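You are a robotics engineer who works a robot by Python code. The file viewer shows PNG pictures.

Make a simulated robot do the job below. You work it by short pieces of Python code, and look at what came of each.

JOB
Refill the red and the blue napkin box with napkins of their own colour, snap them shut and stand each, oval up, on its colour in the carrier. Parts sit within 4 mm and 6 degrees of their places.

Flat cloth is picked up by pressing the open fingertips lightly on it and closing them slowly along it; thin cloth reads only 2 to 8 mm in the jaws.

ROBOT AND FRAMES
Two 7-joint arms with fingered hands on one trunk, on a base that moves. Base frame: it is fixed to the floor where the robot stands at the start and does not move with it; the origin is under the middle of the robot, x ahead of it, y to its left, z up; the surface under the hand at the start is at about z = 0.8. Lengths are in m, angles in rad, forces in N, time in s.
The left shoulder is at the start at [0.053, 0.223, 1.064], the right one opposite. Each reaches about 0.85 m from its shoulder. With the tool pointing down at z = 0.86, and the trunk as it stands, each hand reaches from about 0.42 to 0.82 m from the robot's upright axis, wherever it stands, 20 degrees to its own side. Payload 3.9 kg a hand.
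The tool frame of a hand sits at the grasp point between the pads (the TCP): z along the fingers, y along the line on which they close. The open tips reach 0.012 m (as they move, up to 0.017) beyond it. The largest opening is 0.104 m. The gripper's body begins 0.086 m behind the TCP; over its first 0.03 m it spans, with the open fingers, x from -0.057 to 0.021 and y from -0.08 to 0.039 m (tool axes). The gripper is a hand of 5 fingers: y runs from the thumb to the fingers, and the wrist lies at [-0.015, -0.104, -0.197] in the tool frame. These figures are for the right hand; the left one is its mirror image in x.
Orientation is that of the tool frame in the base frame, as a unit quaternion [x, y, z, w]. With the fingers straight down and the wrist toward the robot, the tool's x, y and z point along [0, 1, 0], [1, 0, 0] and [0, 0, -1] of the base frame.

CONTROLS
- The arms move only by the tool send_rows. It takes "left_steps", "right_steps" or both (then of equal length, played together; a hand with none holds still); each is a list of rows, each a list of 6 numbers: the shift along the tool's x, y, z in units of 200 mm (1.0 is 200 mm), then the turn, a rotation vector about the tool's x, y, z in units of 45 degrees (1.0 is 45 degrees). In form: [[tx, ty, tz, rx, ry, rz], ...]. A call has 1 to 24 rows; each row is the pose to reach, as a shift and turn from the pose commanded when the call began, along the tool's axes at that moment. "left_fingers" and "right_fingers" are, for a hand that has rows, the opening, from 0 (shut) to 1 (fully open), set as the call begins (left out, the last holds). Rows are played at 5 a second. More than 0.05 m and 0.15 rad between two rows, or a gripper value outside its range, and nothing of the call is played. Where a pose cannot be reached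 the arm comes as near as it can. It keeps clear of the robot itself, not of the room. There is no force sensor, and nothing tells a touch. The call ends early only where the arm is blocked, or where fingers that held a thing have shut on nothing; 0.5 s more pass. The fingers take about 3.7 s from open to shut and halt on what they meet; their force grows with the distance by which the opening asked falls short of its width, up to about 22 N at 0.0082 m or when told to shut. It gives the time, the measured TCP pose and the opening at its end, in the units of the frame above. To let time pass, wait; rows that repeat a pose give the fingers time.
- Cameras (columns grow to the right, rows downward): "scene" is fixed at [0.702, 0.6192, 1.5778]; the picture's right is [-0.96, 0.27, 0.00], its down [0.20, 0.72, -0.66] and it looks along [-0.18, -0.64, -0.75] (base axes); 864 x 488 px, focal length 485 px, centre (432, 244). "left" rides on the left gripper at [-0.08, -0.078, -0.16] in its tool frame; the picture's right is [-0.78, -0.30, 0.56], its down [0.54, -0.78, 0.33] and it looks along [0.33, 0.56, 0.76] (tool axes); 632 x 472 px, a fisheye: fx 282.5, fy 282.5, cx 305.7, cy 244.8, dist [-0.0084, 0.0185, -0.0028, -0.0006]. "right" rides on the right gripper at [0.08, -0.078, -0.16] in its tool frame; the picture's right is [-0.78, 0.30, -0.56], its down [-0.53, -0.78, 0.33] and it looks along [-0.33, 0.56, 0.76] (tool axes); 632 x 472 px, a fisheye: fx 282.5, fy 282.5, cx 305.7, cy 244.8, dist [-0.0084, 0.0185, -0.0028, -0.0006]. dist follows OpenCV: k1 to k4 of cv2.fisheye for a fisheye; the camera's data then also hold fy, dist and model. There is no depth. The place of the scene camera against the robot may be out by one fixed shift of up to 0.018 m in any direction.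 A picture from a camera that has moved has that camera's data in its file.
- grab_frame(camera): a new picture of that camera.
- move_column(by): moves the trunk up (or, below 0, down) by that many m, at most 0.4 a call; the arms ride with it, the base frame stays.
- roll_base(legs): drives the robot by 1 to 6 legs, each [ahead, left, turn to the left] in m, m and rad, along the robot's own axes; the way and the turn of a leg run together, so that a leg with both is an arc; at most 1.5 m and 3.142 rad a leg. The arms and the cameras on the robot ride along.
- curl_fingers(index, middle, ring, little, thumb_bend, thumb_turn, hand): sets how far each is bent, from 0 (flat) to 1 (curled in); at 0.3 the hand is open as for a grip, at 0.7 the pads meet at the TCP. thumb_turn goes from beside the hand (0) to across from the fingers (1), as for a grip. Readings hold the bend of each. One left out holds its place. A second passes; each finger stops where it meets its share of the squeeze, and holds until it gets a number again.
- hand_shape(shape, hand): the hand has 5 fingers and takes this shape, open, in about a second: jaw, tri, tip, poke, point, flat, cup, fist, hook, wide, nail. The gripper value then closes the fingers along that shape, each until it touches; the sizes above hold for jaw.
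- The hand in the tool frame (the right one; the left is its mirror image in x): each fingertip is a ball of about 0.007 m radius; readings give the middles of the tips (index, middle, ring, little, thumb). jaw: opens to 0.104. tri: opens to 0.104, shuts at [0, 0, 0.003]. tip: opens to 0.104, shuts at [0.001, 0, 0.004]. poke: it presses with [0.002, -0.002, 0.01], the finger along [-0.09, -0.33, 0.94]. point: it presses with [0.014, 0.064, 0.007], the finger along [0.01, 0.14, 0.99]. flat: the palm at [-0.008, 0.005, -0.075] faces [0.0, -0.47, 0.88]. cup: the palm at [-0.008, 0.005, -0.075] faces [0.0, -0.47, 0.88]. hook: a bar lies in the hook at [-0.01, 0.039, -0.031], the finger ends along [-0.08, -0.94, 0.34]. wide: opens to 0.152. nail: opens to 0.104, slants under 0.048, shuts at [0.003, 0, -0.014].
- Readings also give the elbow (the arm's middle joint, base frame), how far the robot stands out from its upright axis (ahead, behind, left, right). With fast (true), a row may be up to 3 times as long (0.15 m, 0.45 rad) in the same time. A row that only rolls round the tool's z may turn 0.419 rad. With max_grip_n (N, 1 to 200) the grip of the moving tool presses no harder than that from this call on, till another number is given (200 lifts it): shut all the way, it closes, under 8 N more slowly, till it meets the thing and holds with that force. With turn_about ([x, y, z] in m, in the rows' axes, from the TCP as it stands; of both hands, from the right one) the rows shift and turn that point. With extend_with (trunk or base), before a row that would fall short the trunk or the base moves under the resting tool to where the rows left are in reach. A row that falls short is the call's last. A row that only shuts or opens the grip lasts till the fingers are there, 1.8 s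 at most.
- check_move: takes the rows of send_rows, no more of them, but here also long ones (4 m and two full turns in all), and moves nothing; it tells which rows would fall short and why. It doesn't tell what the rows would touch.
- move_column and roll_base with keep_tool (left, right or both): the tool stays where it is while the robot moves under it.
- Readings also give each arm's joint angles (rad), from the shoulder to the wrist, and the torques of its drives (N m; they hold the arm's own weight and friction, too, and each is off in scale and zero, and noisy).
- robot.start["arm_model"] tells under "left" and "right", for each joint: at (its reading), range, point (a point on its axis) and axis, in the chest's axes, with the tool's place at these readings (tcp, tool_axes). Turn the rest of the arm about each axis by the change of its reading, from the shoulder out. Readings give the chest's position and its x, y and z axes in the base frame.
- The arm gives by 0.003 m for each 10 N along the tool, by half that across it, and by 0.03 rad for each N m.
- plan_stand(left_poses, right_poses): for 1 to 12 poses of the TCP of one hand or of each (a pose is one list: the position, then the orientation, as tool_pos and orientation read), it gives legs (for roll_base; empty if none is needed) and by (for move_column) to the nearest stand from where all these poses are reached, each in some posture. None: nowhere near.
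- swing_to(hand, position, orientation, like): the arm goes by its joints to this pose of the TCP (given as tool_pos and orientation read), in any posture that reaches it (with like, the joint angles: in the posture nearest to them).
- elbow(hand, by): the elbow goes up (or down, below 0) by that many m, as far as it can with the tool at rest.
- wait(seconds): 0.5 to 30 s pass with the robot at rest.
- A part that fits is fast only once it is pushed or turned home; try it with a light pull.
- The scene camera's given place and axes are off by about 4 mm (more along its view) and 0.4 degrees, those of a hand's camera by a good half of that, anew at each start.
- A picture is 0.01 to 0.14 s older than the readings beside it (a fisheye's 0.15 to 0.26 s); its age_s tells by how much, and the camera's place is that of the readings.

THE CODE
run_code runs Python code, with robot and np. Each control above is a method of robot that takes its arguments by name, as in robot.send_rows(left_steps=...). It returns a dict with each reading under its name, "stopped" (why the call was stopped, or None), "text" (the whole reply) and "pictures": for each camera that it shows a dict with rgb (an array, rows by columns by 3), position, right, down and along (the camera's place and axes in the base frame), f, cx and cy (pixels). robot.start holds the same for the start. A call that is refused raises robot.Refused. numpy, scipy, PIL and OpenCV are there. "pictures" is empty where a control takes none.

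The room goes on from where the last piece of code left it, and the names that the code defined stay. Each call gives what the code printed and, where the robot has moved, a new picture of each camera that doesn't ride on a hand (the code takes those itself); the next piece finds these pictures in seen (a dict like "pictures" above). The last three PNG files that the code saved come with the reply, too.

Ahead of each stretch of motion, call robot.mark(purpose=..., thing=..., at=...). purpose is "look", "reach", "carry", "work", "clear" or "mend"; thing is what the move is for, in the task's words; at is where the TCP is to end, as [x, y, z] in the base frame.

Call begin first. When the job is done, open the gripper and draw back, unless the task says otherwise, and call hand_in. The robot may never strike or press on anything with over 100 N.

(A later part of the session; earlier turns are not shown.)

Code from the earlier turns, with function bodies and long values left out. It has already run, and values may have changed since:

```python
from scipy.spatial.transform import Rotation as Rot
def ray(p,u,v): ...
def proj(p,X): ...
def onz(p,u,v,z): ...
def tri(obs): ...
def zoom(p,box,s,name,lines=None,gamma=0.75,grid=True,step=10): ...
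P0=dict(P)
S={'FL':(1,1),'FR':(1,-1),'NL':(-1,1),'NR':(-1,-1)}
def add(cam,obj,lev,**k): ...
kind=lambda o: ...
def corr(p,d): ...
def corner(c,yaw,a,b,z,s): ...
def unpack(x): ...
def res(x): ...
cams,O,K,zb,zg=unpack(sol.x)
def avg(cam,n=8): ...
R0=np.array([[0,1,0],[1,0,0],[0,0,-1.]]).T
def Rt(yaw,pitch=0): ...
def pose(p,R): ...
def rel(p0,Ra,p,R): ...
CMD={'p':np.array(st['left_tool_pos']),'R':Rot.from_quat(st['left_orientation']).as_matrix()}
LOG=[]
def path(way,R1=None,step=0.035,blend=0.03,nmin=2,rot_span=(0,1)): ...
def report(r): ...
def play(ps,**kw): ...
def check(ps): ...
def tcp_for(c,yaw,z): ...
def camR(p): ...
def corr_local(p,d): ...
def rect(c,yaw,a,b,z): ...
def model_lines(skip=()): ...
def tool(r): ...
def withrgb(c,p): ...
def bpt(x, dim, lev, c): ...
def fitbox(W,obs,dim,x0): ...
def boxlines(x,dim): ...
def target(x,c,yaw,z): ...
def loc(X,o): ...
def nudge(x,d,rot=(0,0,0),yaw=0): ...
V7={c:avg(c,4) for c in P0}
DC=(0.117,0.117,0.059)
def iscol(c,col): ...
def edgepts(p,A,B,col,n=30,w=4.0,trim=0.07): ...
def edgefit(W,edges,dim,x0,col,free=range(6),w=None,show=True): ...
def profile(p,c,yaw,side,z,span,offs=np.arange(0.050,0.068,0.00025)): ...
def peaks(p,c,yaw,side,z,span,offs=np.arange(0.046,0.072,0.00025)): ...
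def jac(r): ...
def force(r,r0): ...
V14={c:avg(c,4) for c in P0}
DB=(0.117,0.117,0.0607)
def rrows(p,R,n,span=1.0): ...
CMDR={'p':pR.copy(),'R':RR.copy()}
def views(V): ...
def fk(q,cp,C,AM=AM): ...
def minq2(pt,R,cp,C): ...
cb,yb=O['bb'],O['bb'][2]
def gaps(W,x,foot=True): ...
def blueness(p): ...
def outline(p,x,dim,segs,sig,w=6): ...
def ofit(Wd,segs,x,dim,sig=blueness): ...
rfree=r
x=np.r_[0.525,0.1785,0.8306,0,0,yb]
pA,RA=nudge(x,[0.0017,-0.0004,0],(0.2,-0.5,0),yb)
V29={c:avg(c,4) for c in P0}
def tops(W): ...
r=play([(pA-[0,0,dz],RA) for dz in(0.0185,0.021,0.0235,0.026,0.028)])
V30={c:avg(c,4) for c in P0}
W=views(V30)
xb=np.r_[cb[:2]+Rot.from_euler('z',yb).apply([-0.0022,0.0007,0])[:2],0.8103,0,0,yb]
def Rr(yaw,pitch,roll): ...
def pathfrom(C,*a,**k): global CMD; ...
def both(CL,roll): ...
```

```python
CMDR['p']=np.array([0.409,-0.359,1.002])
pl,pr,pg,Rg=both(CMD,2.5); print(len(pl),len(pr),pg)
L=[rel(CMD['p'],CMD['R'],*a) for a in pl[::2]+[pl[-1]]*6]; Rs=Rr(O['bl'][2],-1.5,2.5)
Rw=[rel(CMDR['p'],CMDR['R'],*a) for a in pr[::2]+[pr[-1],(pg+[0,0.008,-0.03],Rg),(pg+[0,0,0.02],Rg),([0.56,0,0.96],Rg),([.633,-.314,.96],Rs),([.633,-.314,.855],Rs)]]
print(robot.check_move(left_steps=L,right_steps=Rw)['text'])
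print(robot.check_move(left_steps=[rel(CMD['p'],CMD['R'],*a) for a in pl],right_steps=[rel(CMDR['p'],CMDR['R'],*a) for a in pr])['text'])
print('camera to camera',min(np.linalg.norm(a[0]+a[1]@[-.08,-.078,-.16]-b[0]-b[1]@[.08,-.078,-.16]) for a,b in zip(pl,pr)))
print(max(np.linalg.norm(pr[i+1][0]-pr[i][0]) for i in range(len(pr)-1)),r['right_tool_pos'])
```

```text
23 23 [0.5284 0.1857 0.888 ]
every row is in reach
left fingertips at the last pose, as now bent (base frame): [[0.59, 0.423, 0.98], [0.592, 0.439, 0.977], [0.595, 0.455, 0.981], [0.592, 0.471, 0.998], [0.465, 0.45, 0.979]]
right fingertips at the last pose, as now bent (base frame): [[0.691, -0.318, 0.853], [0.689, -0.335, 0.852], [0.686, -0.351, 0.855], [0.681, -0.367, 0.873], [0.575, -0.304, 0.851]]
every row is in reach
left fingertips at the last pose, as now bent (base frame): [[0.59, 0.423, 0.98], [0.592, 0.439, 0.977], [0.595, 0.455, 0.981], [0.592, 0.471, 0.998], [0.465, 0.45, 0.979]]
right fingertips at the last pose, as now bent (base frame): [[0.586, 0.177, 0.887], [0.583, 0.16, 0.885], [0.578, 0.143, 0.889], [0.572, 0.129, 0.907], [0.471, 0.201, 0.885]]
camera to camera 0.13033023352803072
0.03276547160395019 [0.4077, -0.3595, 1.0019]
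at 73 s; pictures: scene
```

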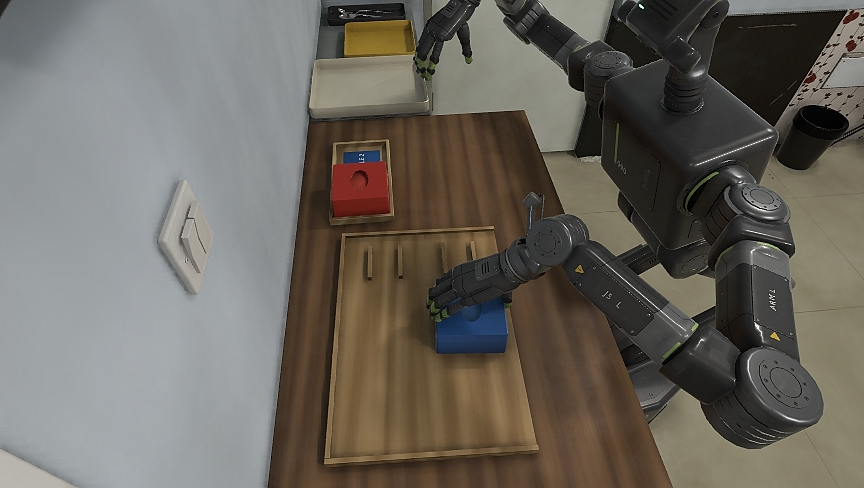

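```python
robot.mark(purpose='clear',thing='blue box cover',at=list(map(float,CMD['p']+[0,0,0.007])))
r=play([(CMD['p']+[0,0,0.004],CMD['R']),(CMD['p']+[0,0,0.007],CMD['R'])],left_fingers=0.88)
robot.mark(purpose='reach',thing='blue napkin box',at=[float(pg[0]),float(pg[1]),0.858])
r=robot.hand_shape(shape='wide',hand='right'); print(r['left_width'],r['right_width'])
def reportR(r):
    p=np.array(r['right_tool_pos']); R=Rot.from_quat(r['right_orientation']).as_matrix()
    print('R t',r['clock'],'stopped',r['stopped'],'pos',p,'err mm',((p-CMDR['p'])*1000).round(1),'rot err',np.degrees(Rot.from_matrix(R@CMDR['R'].T).as_rotvec()).round(2),'w',r['right_width'])
    print(' tips',r['right_fingertips'],r['right_bend']); print(' q',r['right_joint angles'],'tau',r['right_joint torques'],'elbow',r['right_elbow'])
if r['left_width']>0.127:
    pl,pr,pg,Rg=both(CMD,2.5)
    r=play(pl,right_steps=[rel(CMDR['p'],CMDR['R'],*a) for a in pr],right_fingers=0.88)
    CMDR={'p':pg.copy(),'R':Rg.copy()}; reportR(r)
V31={c:avg(c,4) for c in P0}; W=views(V31)
zoom(W['right'],(120,150,420,450),4,'a.png',boxlines(xb,DB))
zoom(W['left'],(0,0,632,472),2,'b.png',grid=False)
```

```text
t 73.7 stopped None pos [0.5229 0.1722 0.8594] err mm [-1.4 -0.3  0.3] rot err deg [0.14 0.1  0.22] w 0.1258
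 tips [[-0.0067, 0.0691, -0.0045], [0.0111, 0.0682, -0.0024], [0.0275, 0.0681, -0.0051], [0.0426, 0.0599, -0.0213], [0.0016, -0.0703, -0.0035]] bend [0.25, 0.25, 0.24, 0.27, 0.01, 1.0]
 q [1.874, 0.995, -1.438, 2.122, 1.175, -1.243, 0.934] tau [9.62, 0.26, 3.88, -0.35, -0.82, 0.95, 0.12]
0.1332 0.1508
t 80.5 stopped None pos [0.5271 0.4392 0.9788] err mm [-2.9 -0.8 -1.2] rot err deg [-0.01 -0.16  0.02] w 0.1332
 tips [[-0.0058, 0.0738, -0.0061], [0.0113, 0.0741, -0.0051], [0.0278, 0.0743, -0.0091], [0.0421, 0.0668, -0.0264], [0.0007, -0.0727, -0.0069]] bend [0.22, 0.22, 0.2, 0.16, 0.0, 1.0]
 q [2.07, 1.33, -1.281, 1.632, 1.571, -1.456, 0.143] tau [7.79, -2.81, 4.49, -0.23, -0.2, 1.23, 0.06]
R t 80.5 stopped None pos [0.5301 0.1845 0.8866] err mm [ 1.7 -1.2 -1.4] rot err [0.15 0.   0.16] w 0.1323
 tips [[0.0065, 0.0739, -0.0061], [-0.0107, 0.074, -0.0041], [-0.028, 0.0746, -0.0098], [-0.0431, 0.0712, -0.0304], [-0.0002, -0.074, -0.007]] [0.21, 0.22, 0.2, 0.11, 0.0, 1.0]
 q [2.089, -0.272, -1.59, 1.244, 1.18, -1.653, 1.758] tau [13.32, 3.2, 6.08, -2.01, -0.96, 0.0, 0.01] elbow [0.3789, -0.1156, 1.078]
at 81 s; pictures: scene, a.png, b.png
```

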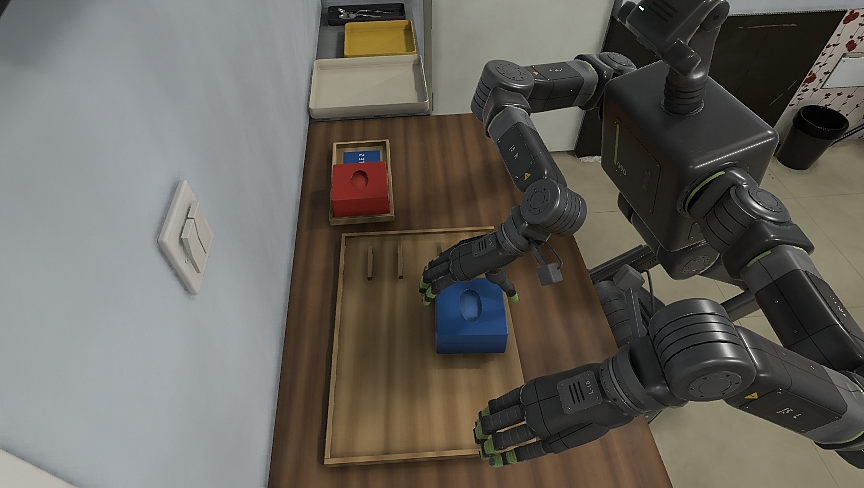

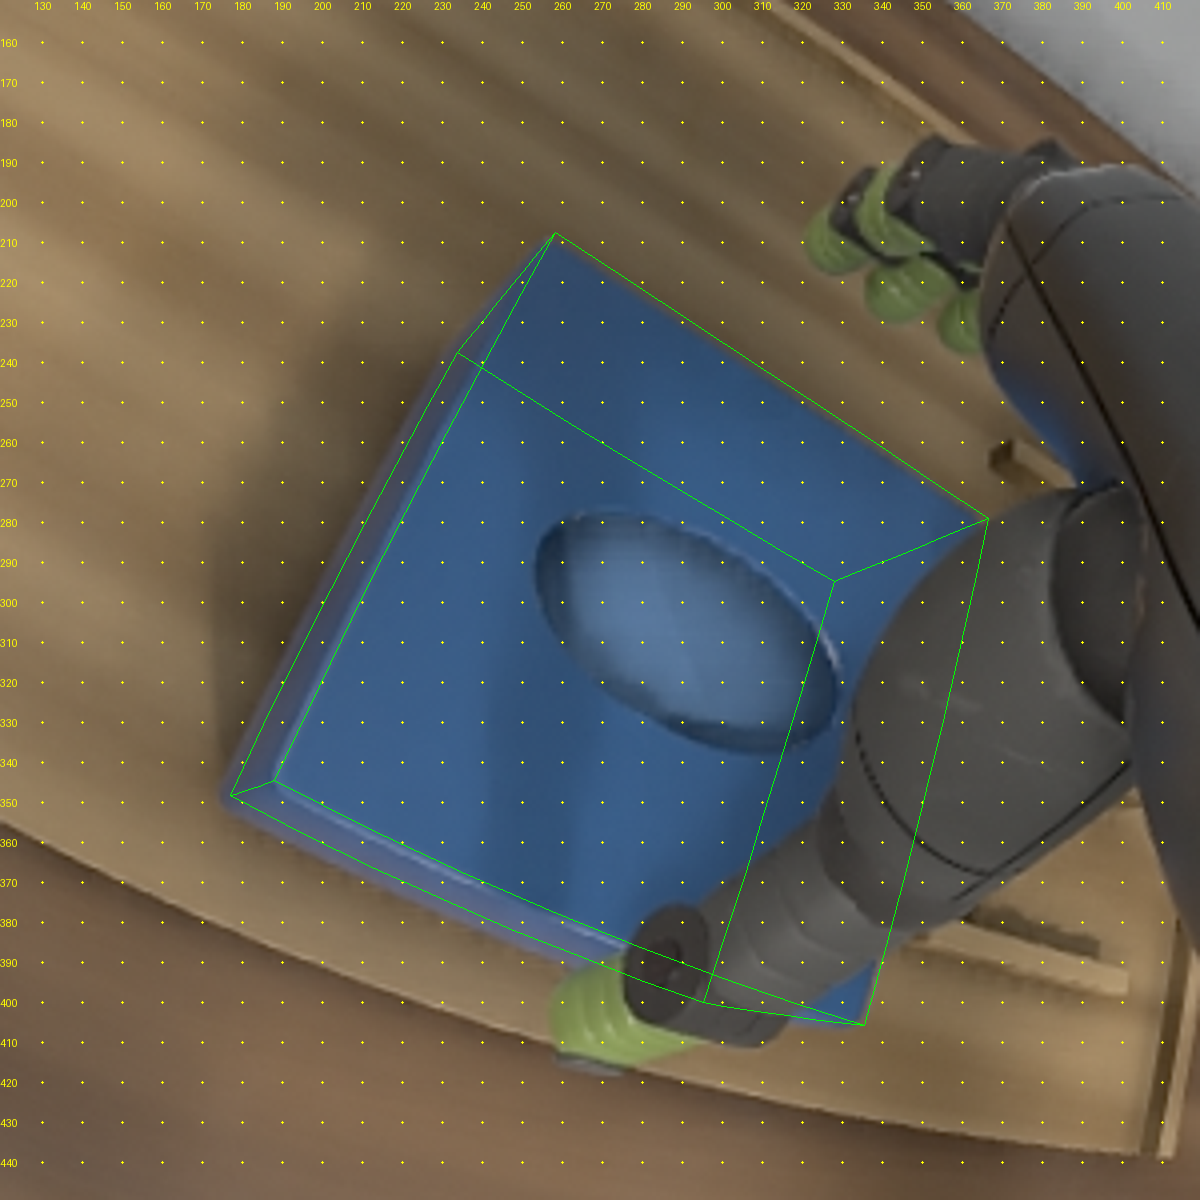

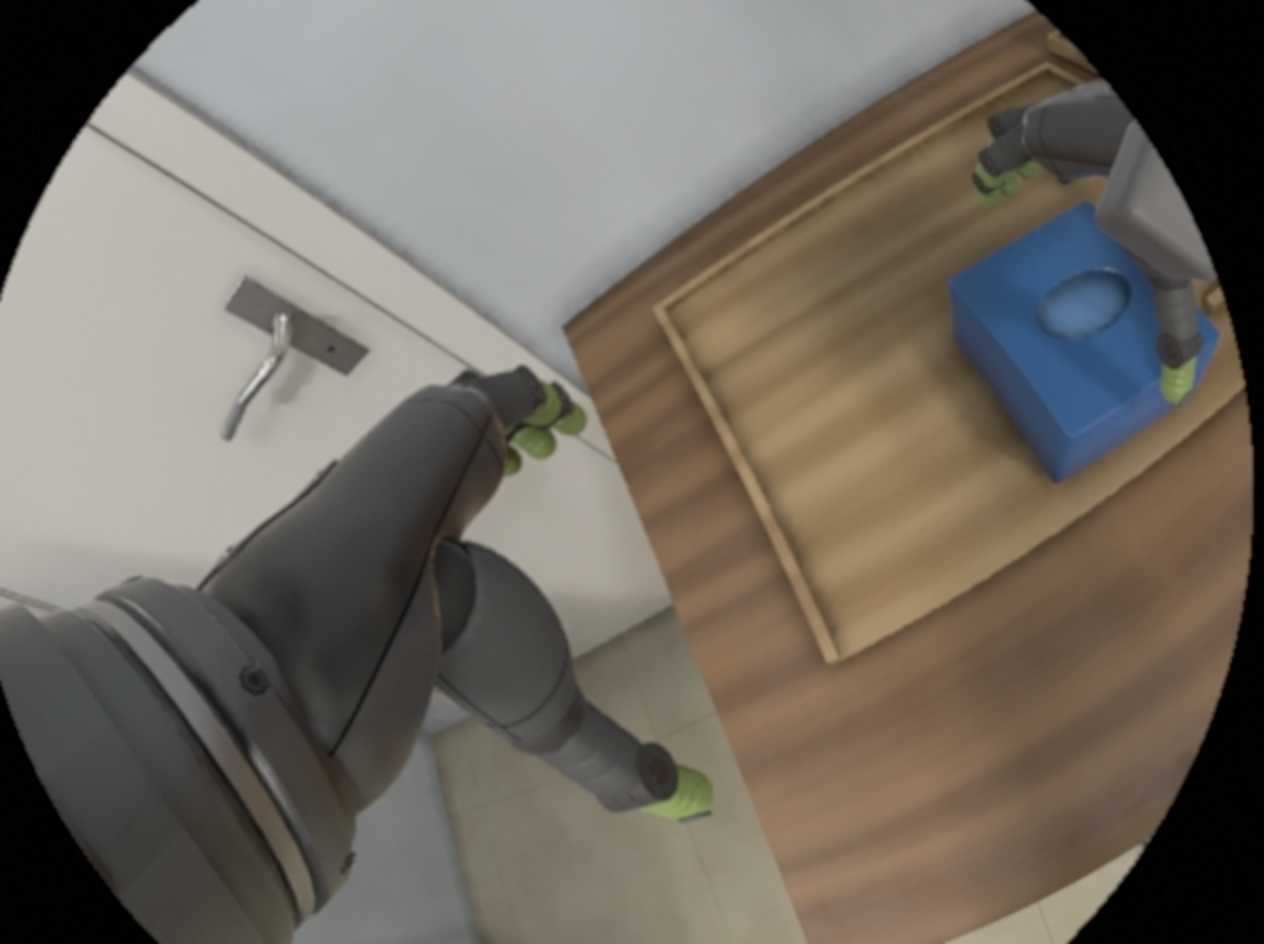

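```python
def playR(ps,**kw):
    r=robot.send_rows(right_steps=[rel(CMDR['p'],CMDR['R'],*a) for a in ps],**kw)
    CMDR['p'],CMDR['R']=ps[-1][0].copy(),ps[-1][1].copy(); reportR(r)
    if r['stopped']: print(r['text'])
    return r
p=CMDR['p']+Rot.from_euler('z',yb).apply([-0.004,0.0005,-0.0295])
r=playR(pathfrom(CMDR,[p],step=0.012))
r=playR([(p,CMDR['R'])],right_fingers=0.68,max_grip_n=20)
V32={c:avg(c,4) for c in P0}; W=views(V32)
zoom(W['right'],(120,150,420,450),4,'a.png')
```

```text
R t 81.7 stopped None pos [0.5248 0.1878 0.8576] err mm [ 0.1  0.6 -0.9] rot err [0.15 0.   0.16] w 0.1323
 tips [[0.0065, 0.0739, -0.0061], [-0.0107, 0.074, -0.0041], [-0.028, 0.0746, -0.0098], [-0.0431, 0.0712, -0.0304], [-0.0002, -0.074, -0.007]] [0.21, 0.22, 0.2, 0.11, 0.0, 1.0]
 q [2.042, -0.281, -1.621, 1.271, 1.145, -1.639, 1.803] tau [13.77, 2.21, 6.15, -1.29, -0.97, -0.17, 0.02] elbow [0.3835, -0.1119, 1.0627]
R t 83.1 stopped None pos [0.5232 0.1869 0.8612] err mm [-1.5 -0.3  2.7] rot err [ 0.12 -0.16  0.31] w 0.1106
 tips [[0.0054, 0.0649, 0.0003], [-0.0113, 0.0629, 0.001], [-0.0281, 0.0624, -0.0021], [-0.043, 0.0532, -0.0177], [0.0007, -0.0634, -0.0008]] [0.25, 0.28, 0.28, 0.34, 0.38, 0.97]
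 q [2.044, -0.281, -1.62, 1.274, 1.143, -1.641, 1.806] tau [12.45, 2.16, 4.81, -1.82, -0.44, 0.02, -0.01] elbow [0.3814, -0.1098, 1.0631]
at 83 s; pictures: scene, a.png
```

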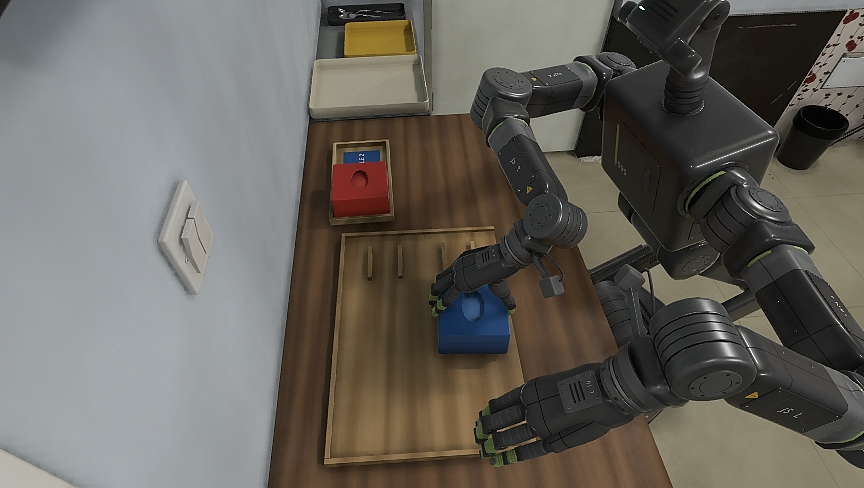

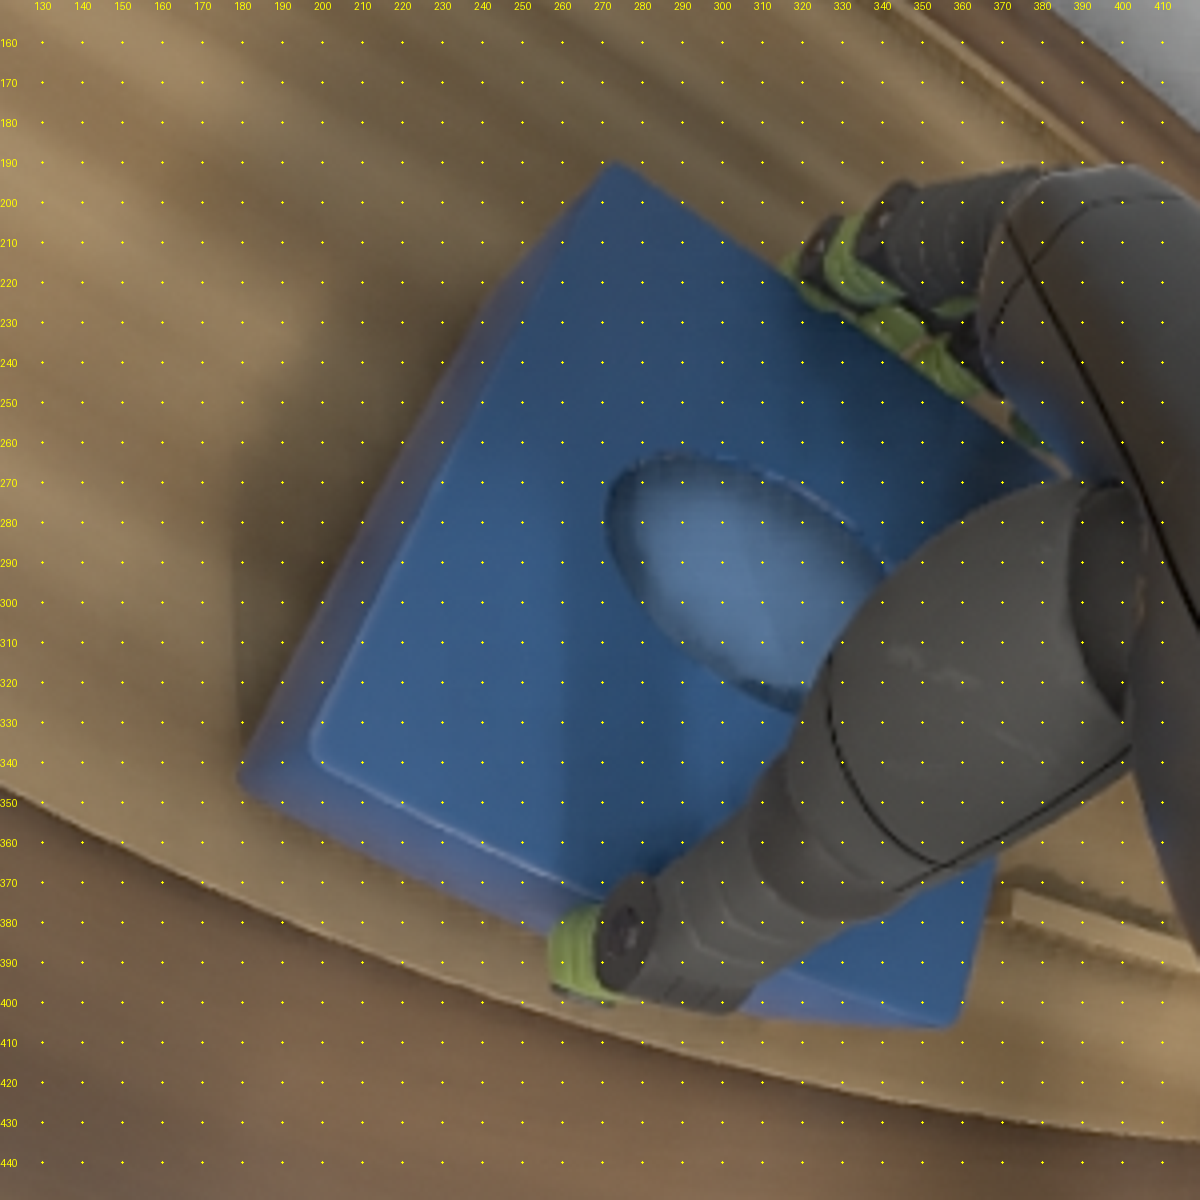

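```python
robot.mark(purpose='work',thing='blue napkin box',at=list(map(float,CMDR['p']+[0,0,0.02])))
r=playR(pathfrom(CMDR,[CMDR['p']+[0,0,0.02]],step=0.007))
V33={c:avg(c,4) for c in P0}; W=views(V33)
zoom(W['right'],(120,150,420,450),4,'a.png')
zoom(W['left'],(450,70,632,260),5,'b.png',gamma=.6)
zoom(W['scene'],(410,250,530,365),9,'c.png',gamma=.6)
```

```text
R t 84.4 stopped None pos [0.5234 0.186  0.8774] err mm [-1.3 -1.2 -1.1] rot err [0.17 0.17 0.16] w 0.1086
 tips [[0.007, 0.0645, 0.0009], [-0.0108, 0.0653, 0.0017], [-0.0264, 0.0648, -0.0023], [-0.043, 0.0536, -0.0171], [0.0004, -0.0631, 0.0005]] [0.26, 0.27, 0.26, 0.34, 0.38, 0.97]
 q [2.087, -0.279, -1.607, 1.258, 1.185, -1.646, 1.784] tau [14.92, 2.23, 6.61, -2.24, -1.14, -0.12, -0.02] elbow [0.3793, -0.1115, 1.0783]
at 84 s; pictures: scene, a.png, b.png, c.png
```

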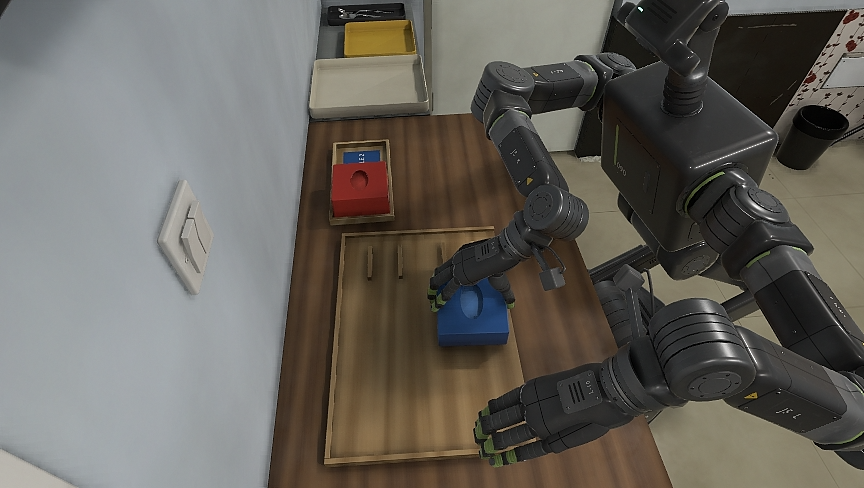

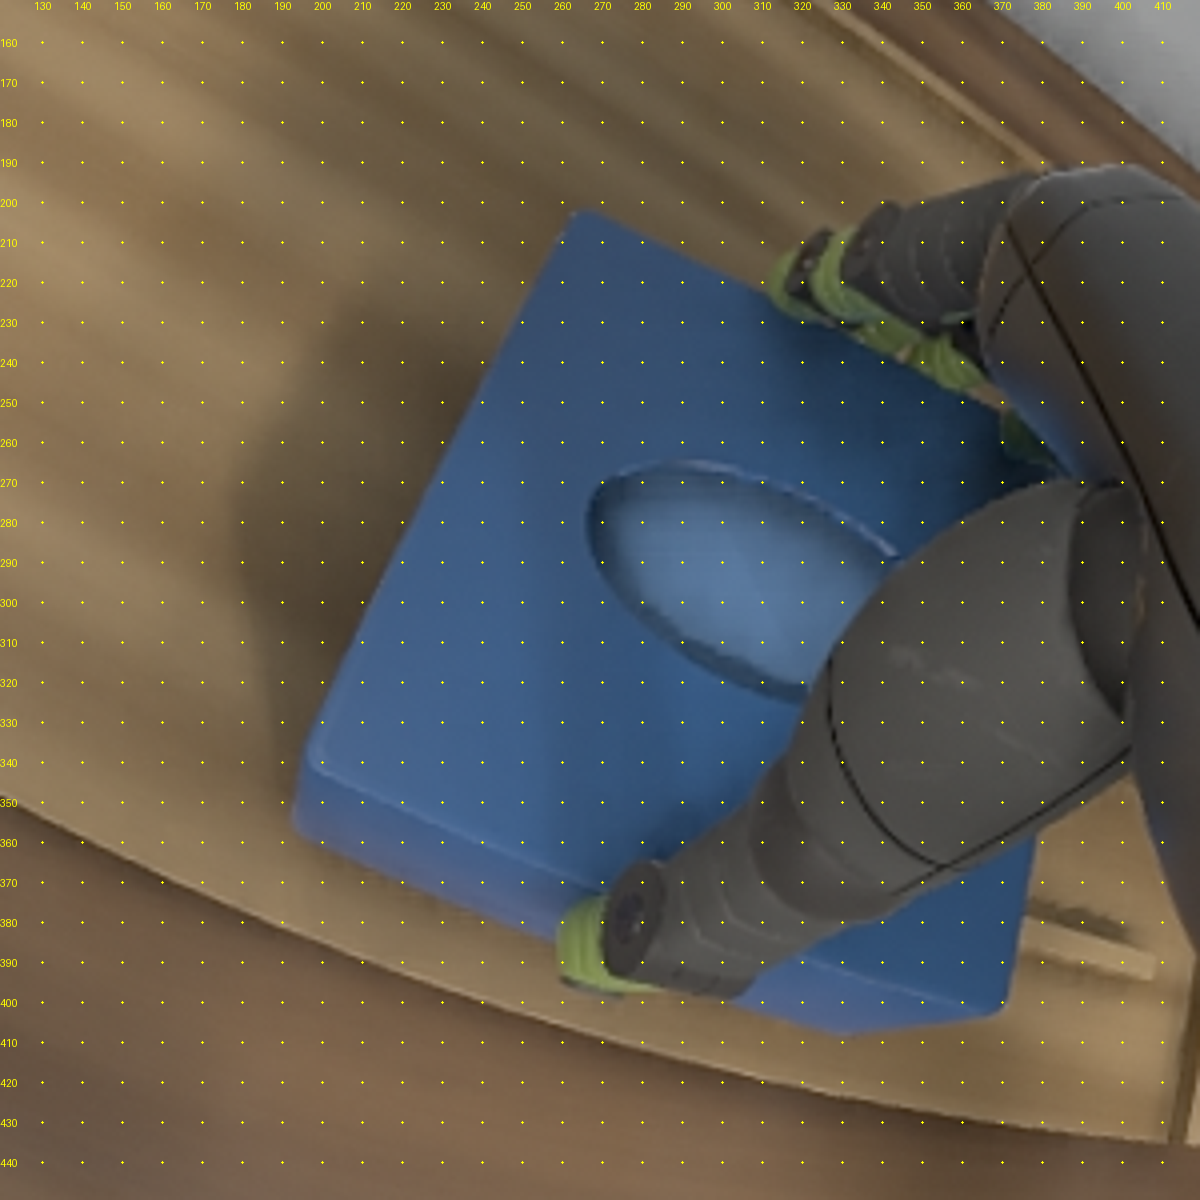

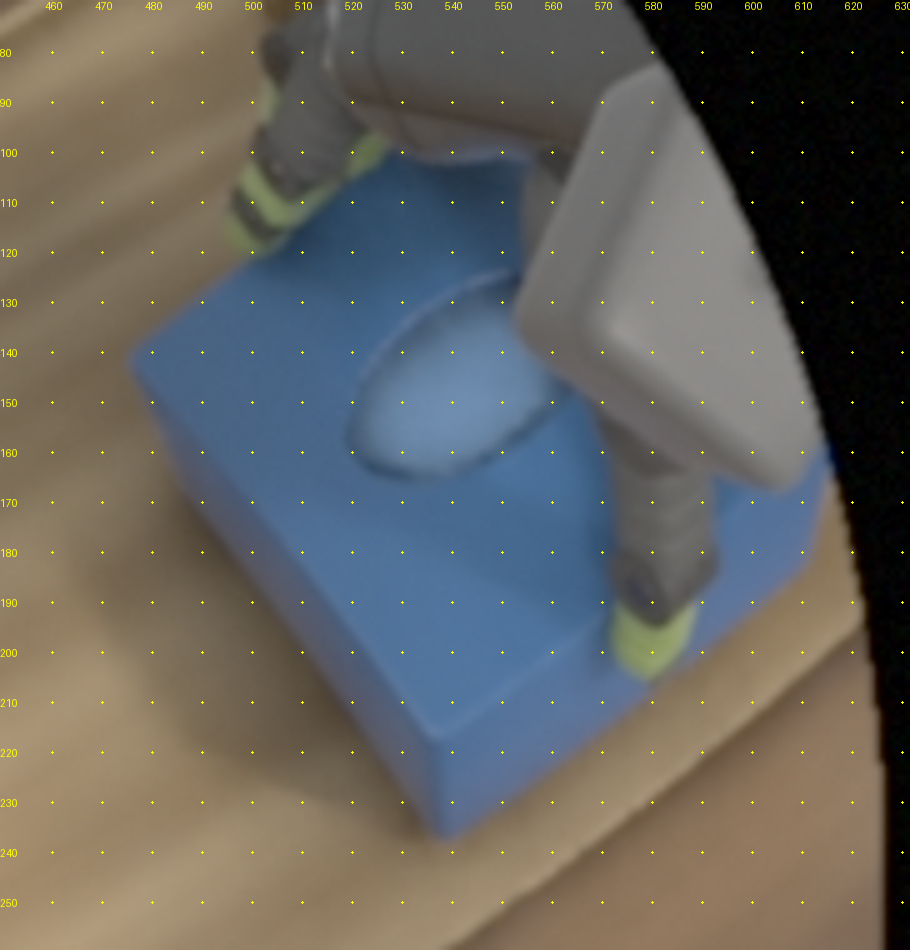

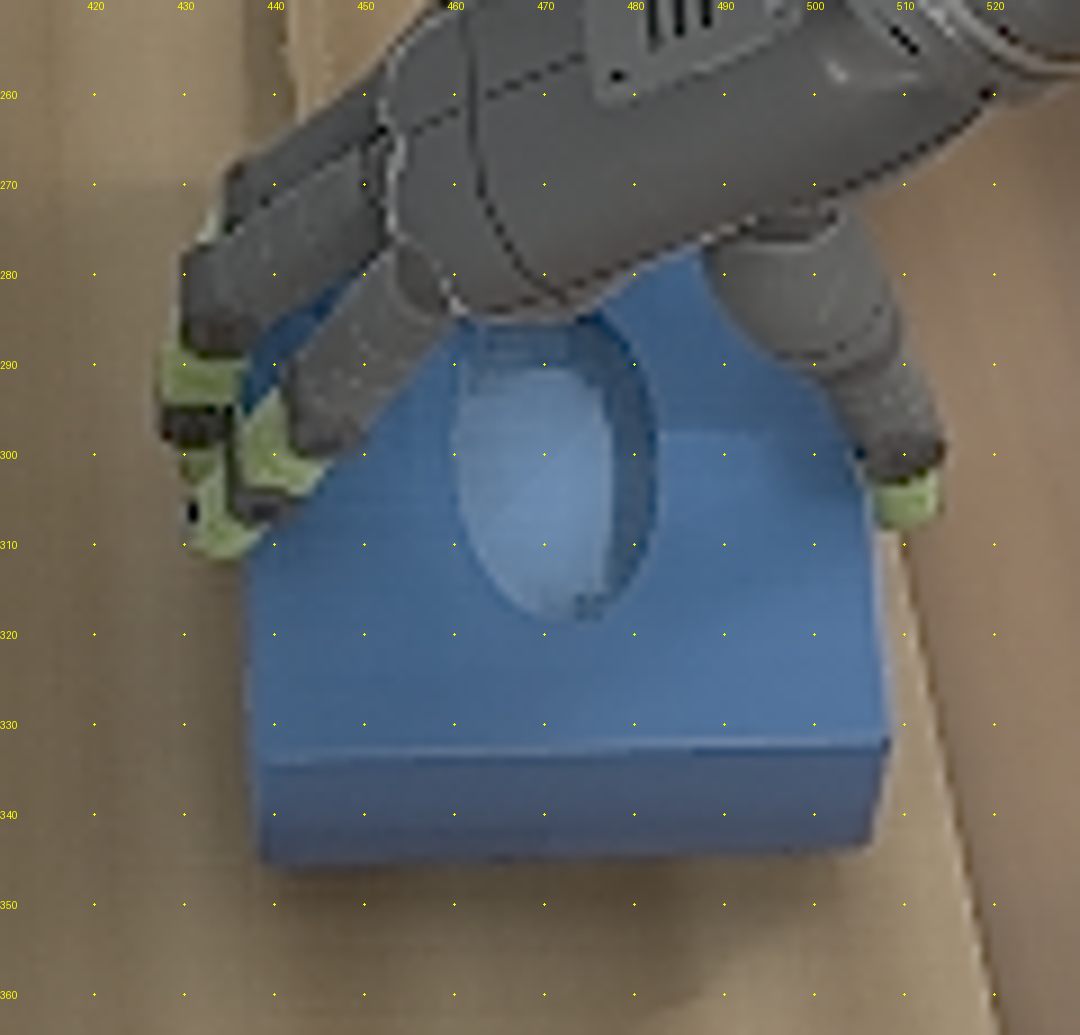

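```python
ob={'right':dict(tFL=(264,200.3),tNL=(195,341),tNR=(371.5,403.3),bNL=(191.5,357),bNR=(331,408.3)),
'left':dict(tFL=(474.7,141.7),tNL=(537,218),bNL=(538,238.5),bNR=(611,182.5),bFL=(486,167)),
'scene':dict(tFL=(437.3,334.3),tNL=(508.5,332),bFL=(438.3,346),bNL=(506.3,343.7))}
x=fitbox(W,ob,DB,np.r_[0.52,0.17,0.825,-.2,0,yb])
xr=fitbox(W,{'right':ob['right']},DB,x)
for k in S: print(k,bpt(x,DB,'b',k))
def tipsin(r,x):
    tp=np.array(r['right_tool_pos']); tR=Rot.from_quat(r['right_orientation'])
    return (Rot.from_rotvec(x[3:]).inv().apply(tp+tR.apply(r['right_fingertips'])-x[:3])*1000-[0,0,60.7]).round(1)
print(tipsin(r,xr))
```

```text
bottom centre [0.519  0.171  0.8275] yaw,pitch,roll [-14.89   3.61 -11.13] rms 0.81
[ 0.8  0.1 -0.1 -1.   0.3  0.5  1.7 -0.4 -1.3 -1.2 -0.4 -0.8  0.4  0.4  1.   0.1  0.4 -0.5  0.7  0.4  0.4  1.2  1.4  0.5  1.   1.2  0.7  0.8]
bottom centre [0.5183 0.1719 0.8277] yaw,pitch,roll [-14.67   4.18 -10.68] rms 0.71
[-0.1  0.1 -0.3 -0.4  0.8  0.5  0.7  0.5 -1.6 -0.7]
FL [0.5895 0.2116 0.8125]
FR [0.5613 0.1003 0.8351]
NL [0.4766 0.2416 0.8199]
NR [0.4485 0.1303 0.8424]
[[ 62.   11.4  -2.4]
 [ 62.9  -5.8  -7.2]
 [ 62.1 -21.9  -6.9]
 [ 49.6 -41.2   2.5]
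 [-65.1   7.1 -15.5]]
at 84 s; pictures: none, as the robot has not moved
```

```python
W32=views(V32)
x32=fitbox(W32,{'right':dict(tFL=(273,188.7),tNL=(196,339),tNR=(359.5,407.3),bNL=(177.5,345),bFL=(241,221))},DB,np.r_[0.523,0.179,0.81,0,0,yb])
r32={'right_tool_pos':[0.5232,0.1869,0.8612],'right_orientation':r['right_orientation'],'right_fingertips':[[0.0054,0.0649,0.0003],[-0.0113,0.0629,0.001],[-0.0281,0.0624,-0.0021],[-0.043,0.0532,-0.0177],[0.0007,-0.0634,-0.0008]]}
print('right on tray',tipsin(r32,x32))
def asR(l): return {k.replace('left','right'):v for k,v in l.items() if k.startswith('left')}
lg={l['clock']:l for _,l in LOG}
x14=fitbox(views(V14),{'left':dict(tFR=(333.3,190.7),tNR=(405.5,336),tNL=(252.5,403),bNR=(426.5,343),bFR=(366,226))},DB,np.r_[0.657,0.139,0.825,0,0,-.14])
print('left, red box hanging',tipsin(asR(lg[32.5]),x14))
x7=fitbox(views(V7),{'left':dict(tFR=(331.5,188.5),tNR=(406,335),tNL=(254,403.3),bNR=(428,340),bFR=(364,220))},DC,np.r_[0.558,0.32,0.81,0,0,-.25])
print('left, red cover on tray',tipsin(asR(lg[19.6]),x7)+[0,0,1.7])
zoom(W32['right'],(290,180,400,290),10,'a.png',gamma=.6)
zoom(W['right'],(290,180,400,290),10,'b.png',gamma=.6)
zoom(views(V14)['left'],(215,180,325,290),10,'c.png',gamma=.6)
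```

```text
bottom centre [0.5219 0.1847 0.8122] yaw,pitch,roll [-14.8    0.72   2.01] rms 0.94
[ 0.5 -2.  -0.1  0.1 -0.4 -0.3  0.2  0.1 -0.1  2.1]
right on tray [[ 64.9   9.8  -9.8]
 [ 63.   -6.9 -10.7]
 [ 62.5 -23.7  -7.8]
 [ 52.8 -38.8   7.3]
 [-63.3   4.6 -13.2]]
bottom centre [0.6565 0.1406 0.822 ] yaw,pitch,roll [-8.28  1.41 -0.95] rms 0.27
[-0.2  0.6  0.2  0.  -0.2 -0.3  0.2 -0.   0.  -0.3]
left, red box hanging [[ 63.3 -18.9  -4.1]
 [ 62.1  -0.8  -8.4]
 [ 62.2  14.1  -2.8]
 [ 53.5  31.5  12.8]
 [-66.2 -10.4 -10.3]]
bottom centre [0.5571 0.3197 0.8071] yaw,pitch,roll [-13.87   1.52  -1.11] rms 0.43
[-0.7 -0.4  0.3  0.2  0.1 -0.3 -0.2 -0.1  0.5  0.8]
left, red cover on tray [[ 63.6 -14.4  -6.5]
 [ 62.6   2.4  -7.4]
 [ 62.5  19.   -5.4]
 [ 55.6  34.1  12.3]
 [-65.5  -8.2 -10.2]]
at 84 s; pictures: a.png, b.png, c.png
```

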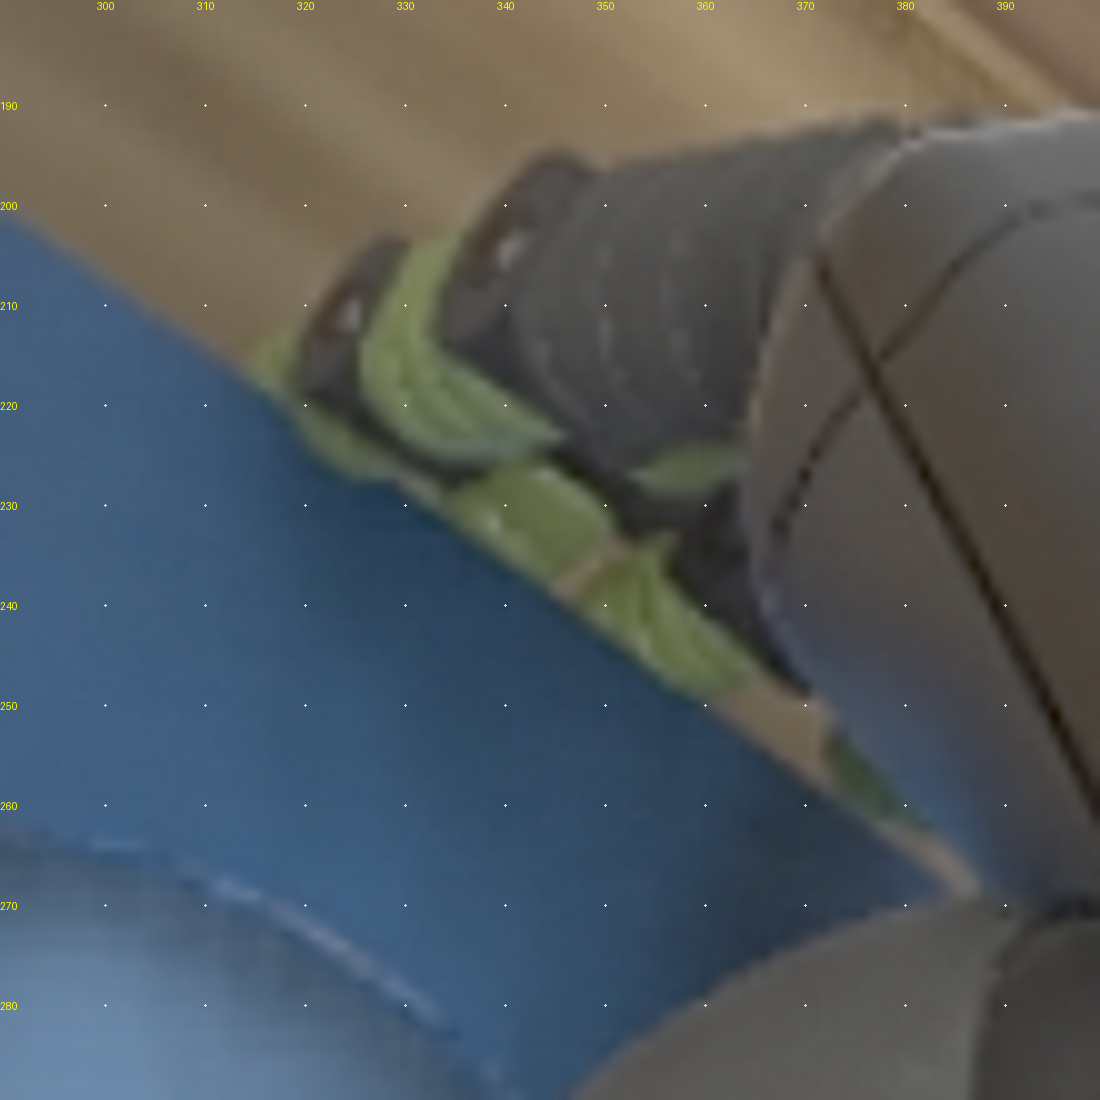

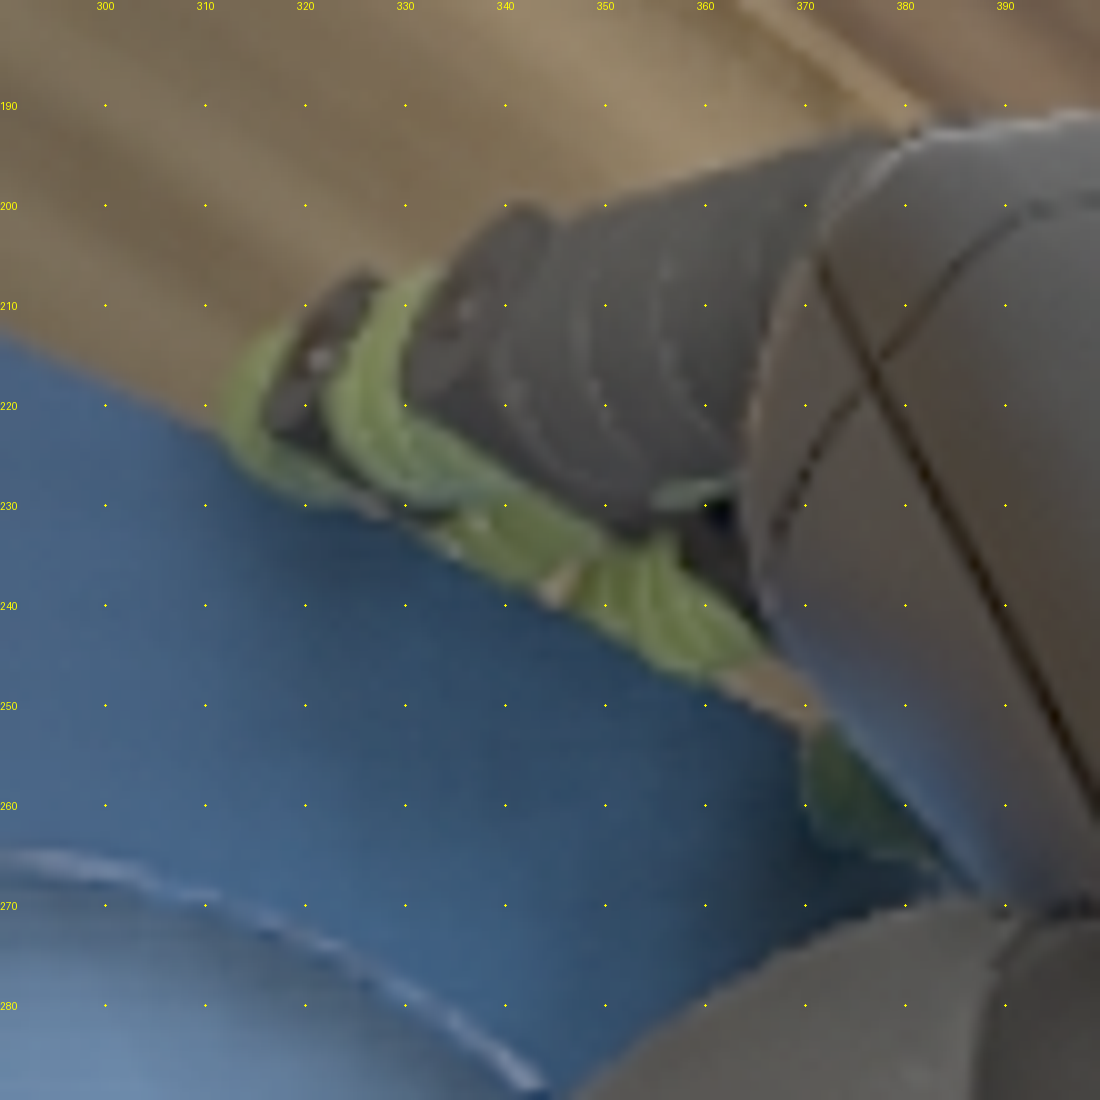

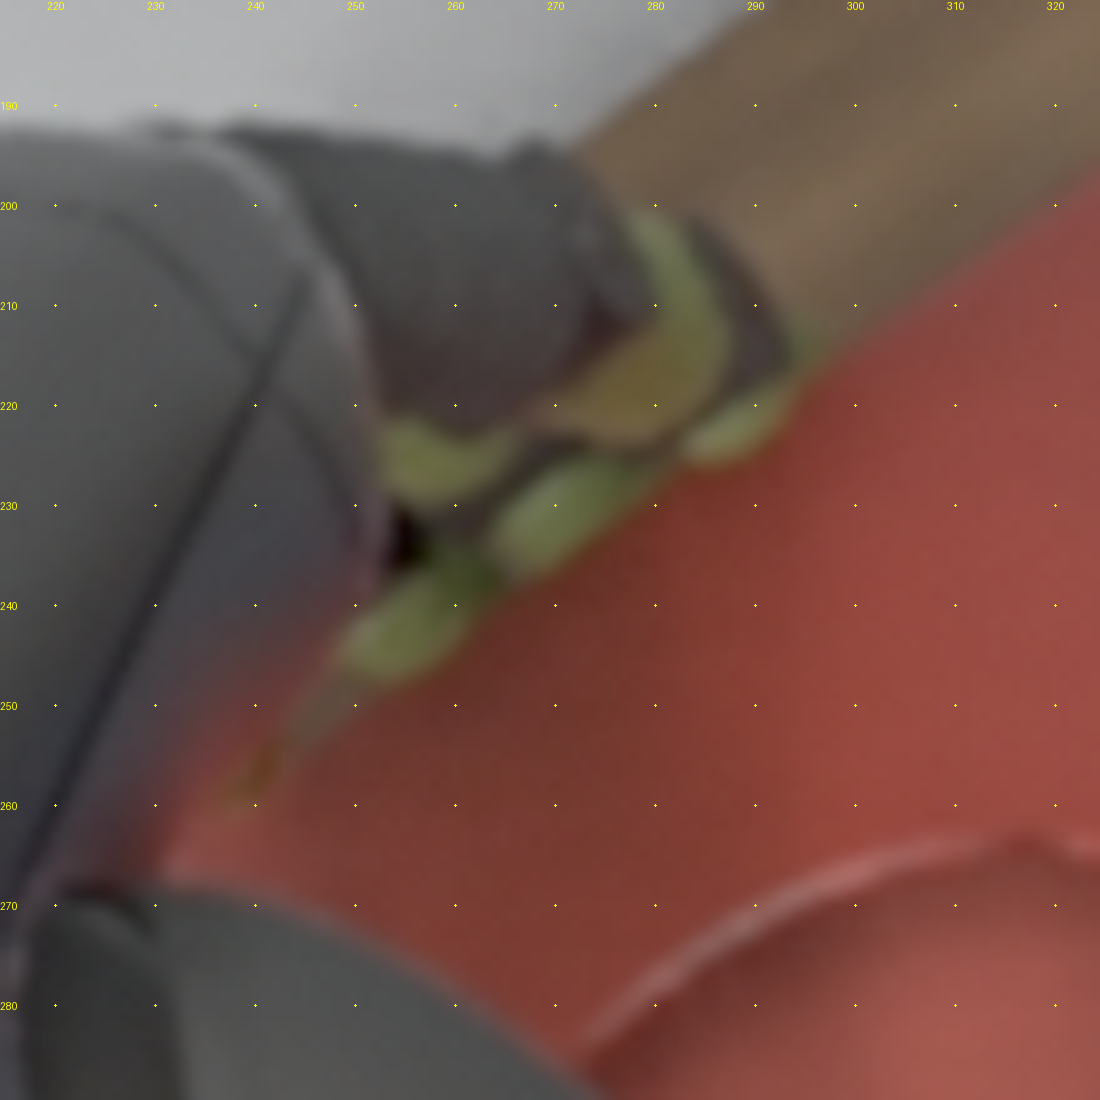

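```python
def targetR(x,c,yaw,z):
    dR=Rot.from_euler('z',yaw).as_matrix()@Rot.from_rotvec(x[3:6]).as_matrix().T
    return np.r_[c[:2],z]+dR@(CMDR['p']-x[:3]),dR@CMDR['R']
pe,Re=targetR(x,O['bl'],O['bl'][2],0.809)
robot.mark(purpose='carry',thing='blue napkin box',at=list(map(float,pe)))
p,R=targetR(x,[0.524,0.165],yb+0.02,0.836); print(p)
r=playR(pathfrom(CMDR,[p],R,nmin=7))
V34={c:avg(c,4) for c in P0}; W=views(V34)
zoom(W['right'],(120,150,420,450),4,'a.png')
zoom(W['left'],(450,70,632,260),5,'b.png',gamma=.6)
zoom(W['scene'],(410,250,530,365),9,'c.png',gamma=.6)
```

```text
[0.5239 0.1723 0.8894]
R t 85.8 stopped stopped in row 6 (right hand): the held thing left the tool; the commanded pose is now the measured one pos [0.5231 0.174  0.8866] err mm [-0.8  1.7 -2.8] rot err [-2.2   1.31 -0.17] w 0.0968
 tips [[0.005, 0.0521, 0.005], [-0.0111, 0.0579, 0.004], [-0.0274, 0.0599, 0.0004], [-0.0421, 0.053, -0.0162], [-0.0005, -0.0541, 0.0037]] [0.34, 0.31, 0.3, 0.34, 0.34, 0.97]
 q [2.084, -0.157, -1.592, 1.475, 1.093, -1.593, 1.943] tau [14.08, 1.93, 6.25, -2.11, -1.06, -0.12, -0.02] elbow [0.3894, -0.1485, 1.077]
clock: 85.8
left_tool_pos: [0.5273, 0.4378, 0.979]
left_orientation: [0.766, 0.642, 0.001, 0.001]
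left_width: 0.1332
left_shape: wide
left_bend: [0.22, 0.22, 0.2, 0.16, 0.0, 1.0]
left_fingertips: [[-0.0058, 0.0738, -0.0061], [0.0113, 0.0741, -0.0051], [0.0278, 0.0743, -0.0091], [0.0421, 0.0668, -0.0264], [0.0007, -0.0727, -0.0069]]
left_joint angles: [2.072, 1.33, -1.279, 1.634, 1.573, -1.457, 0.143]
left_joint torques: [8.01, -2.32, 4.11, -0.48, -0.04, 1.24, 0.0]
left_elbow: [0.1722, 0.5377, 1.0245]
right_tool_pos: [0.5231, 0.174, 0.8866]
right_orientation: [0.784, 0.611, 0.1, -0.03]
right_width: 0.0968
right_shape: wide
right_bend: [0.34, 0.31, 0.3, 0.34, 0.34, 0.97]
right_fingertips: [[0.005, 0.0521, 0.005], [-0.0111, 0.0579, 0.004], [-0.0274, 0.0599, 0.0004], [-0.0421, 0.053, -0.0162], [-0.0005, -0.0541, 0.0037]]
right_joint angles: [2.084, -0.157, -1.592, 1.475, 1.093, -1.593, 1.943]
right_joint torques: [14.08, 1.93, 6.25, -2.11, -1.06, -0.12, -0.02]
right_elbow: [0.3894, -0.1485, 1.077]
right joints allow a turn about the tool's z of: [0.524, -2.967]
trunk travel left (down, up): [-0.127, 0.265]
robot x, y, heading: [0.001, 0.0028, -0.001]
stands out: [0.618, 0.439, 0.602, 0.283]
chest position: [0.0444, 0.002, 1.0036]
chest axes: [[0.9687, -0.0006, -0.2484], [0.0, 1.0, -0.0026], [0.2484, 0.0026, 0.9687]]
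stopped in row 6 (right hand): the held thing left the tool; the commanded pose is now the measured one
at 86 s; pictures: scene, a.png, b.png, c.png
```

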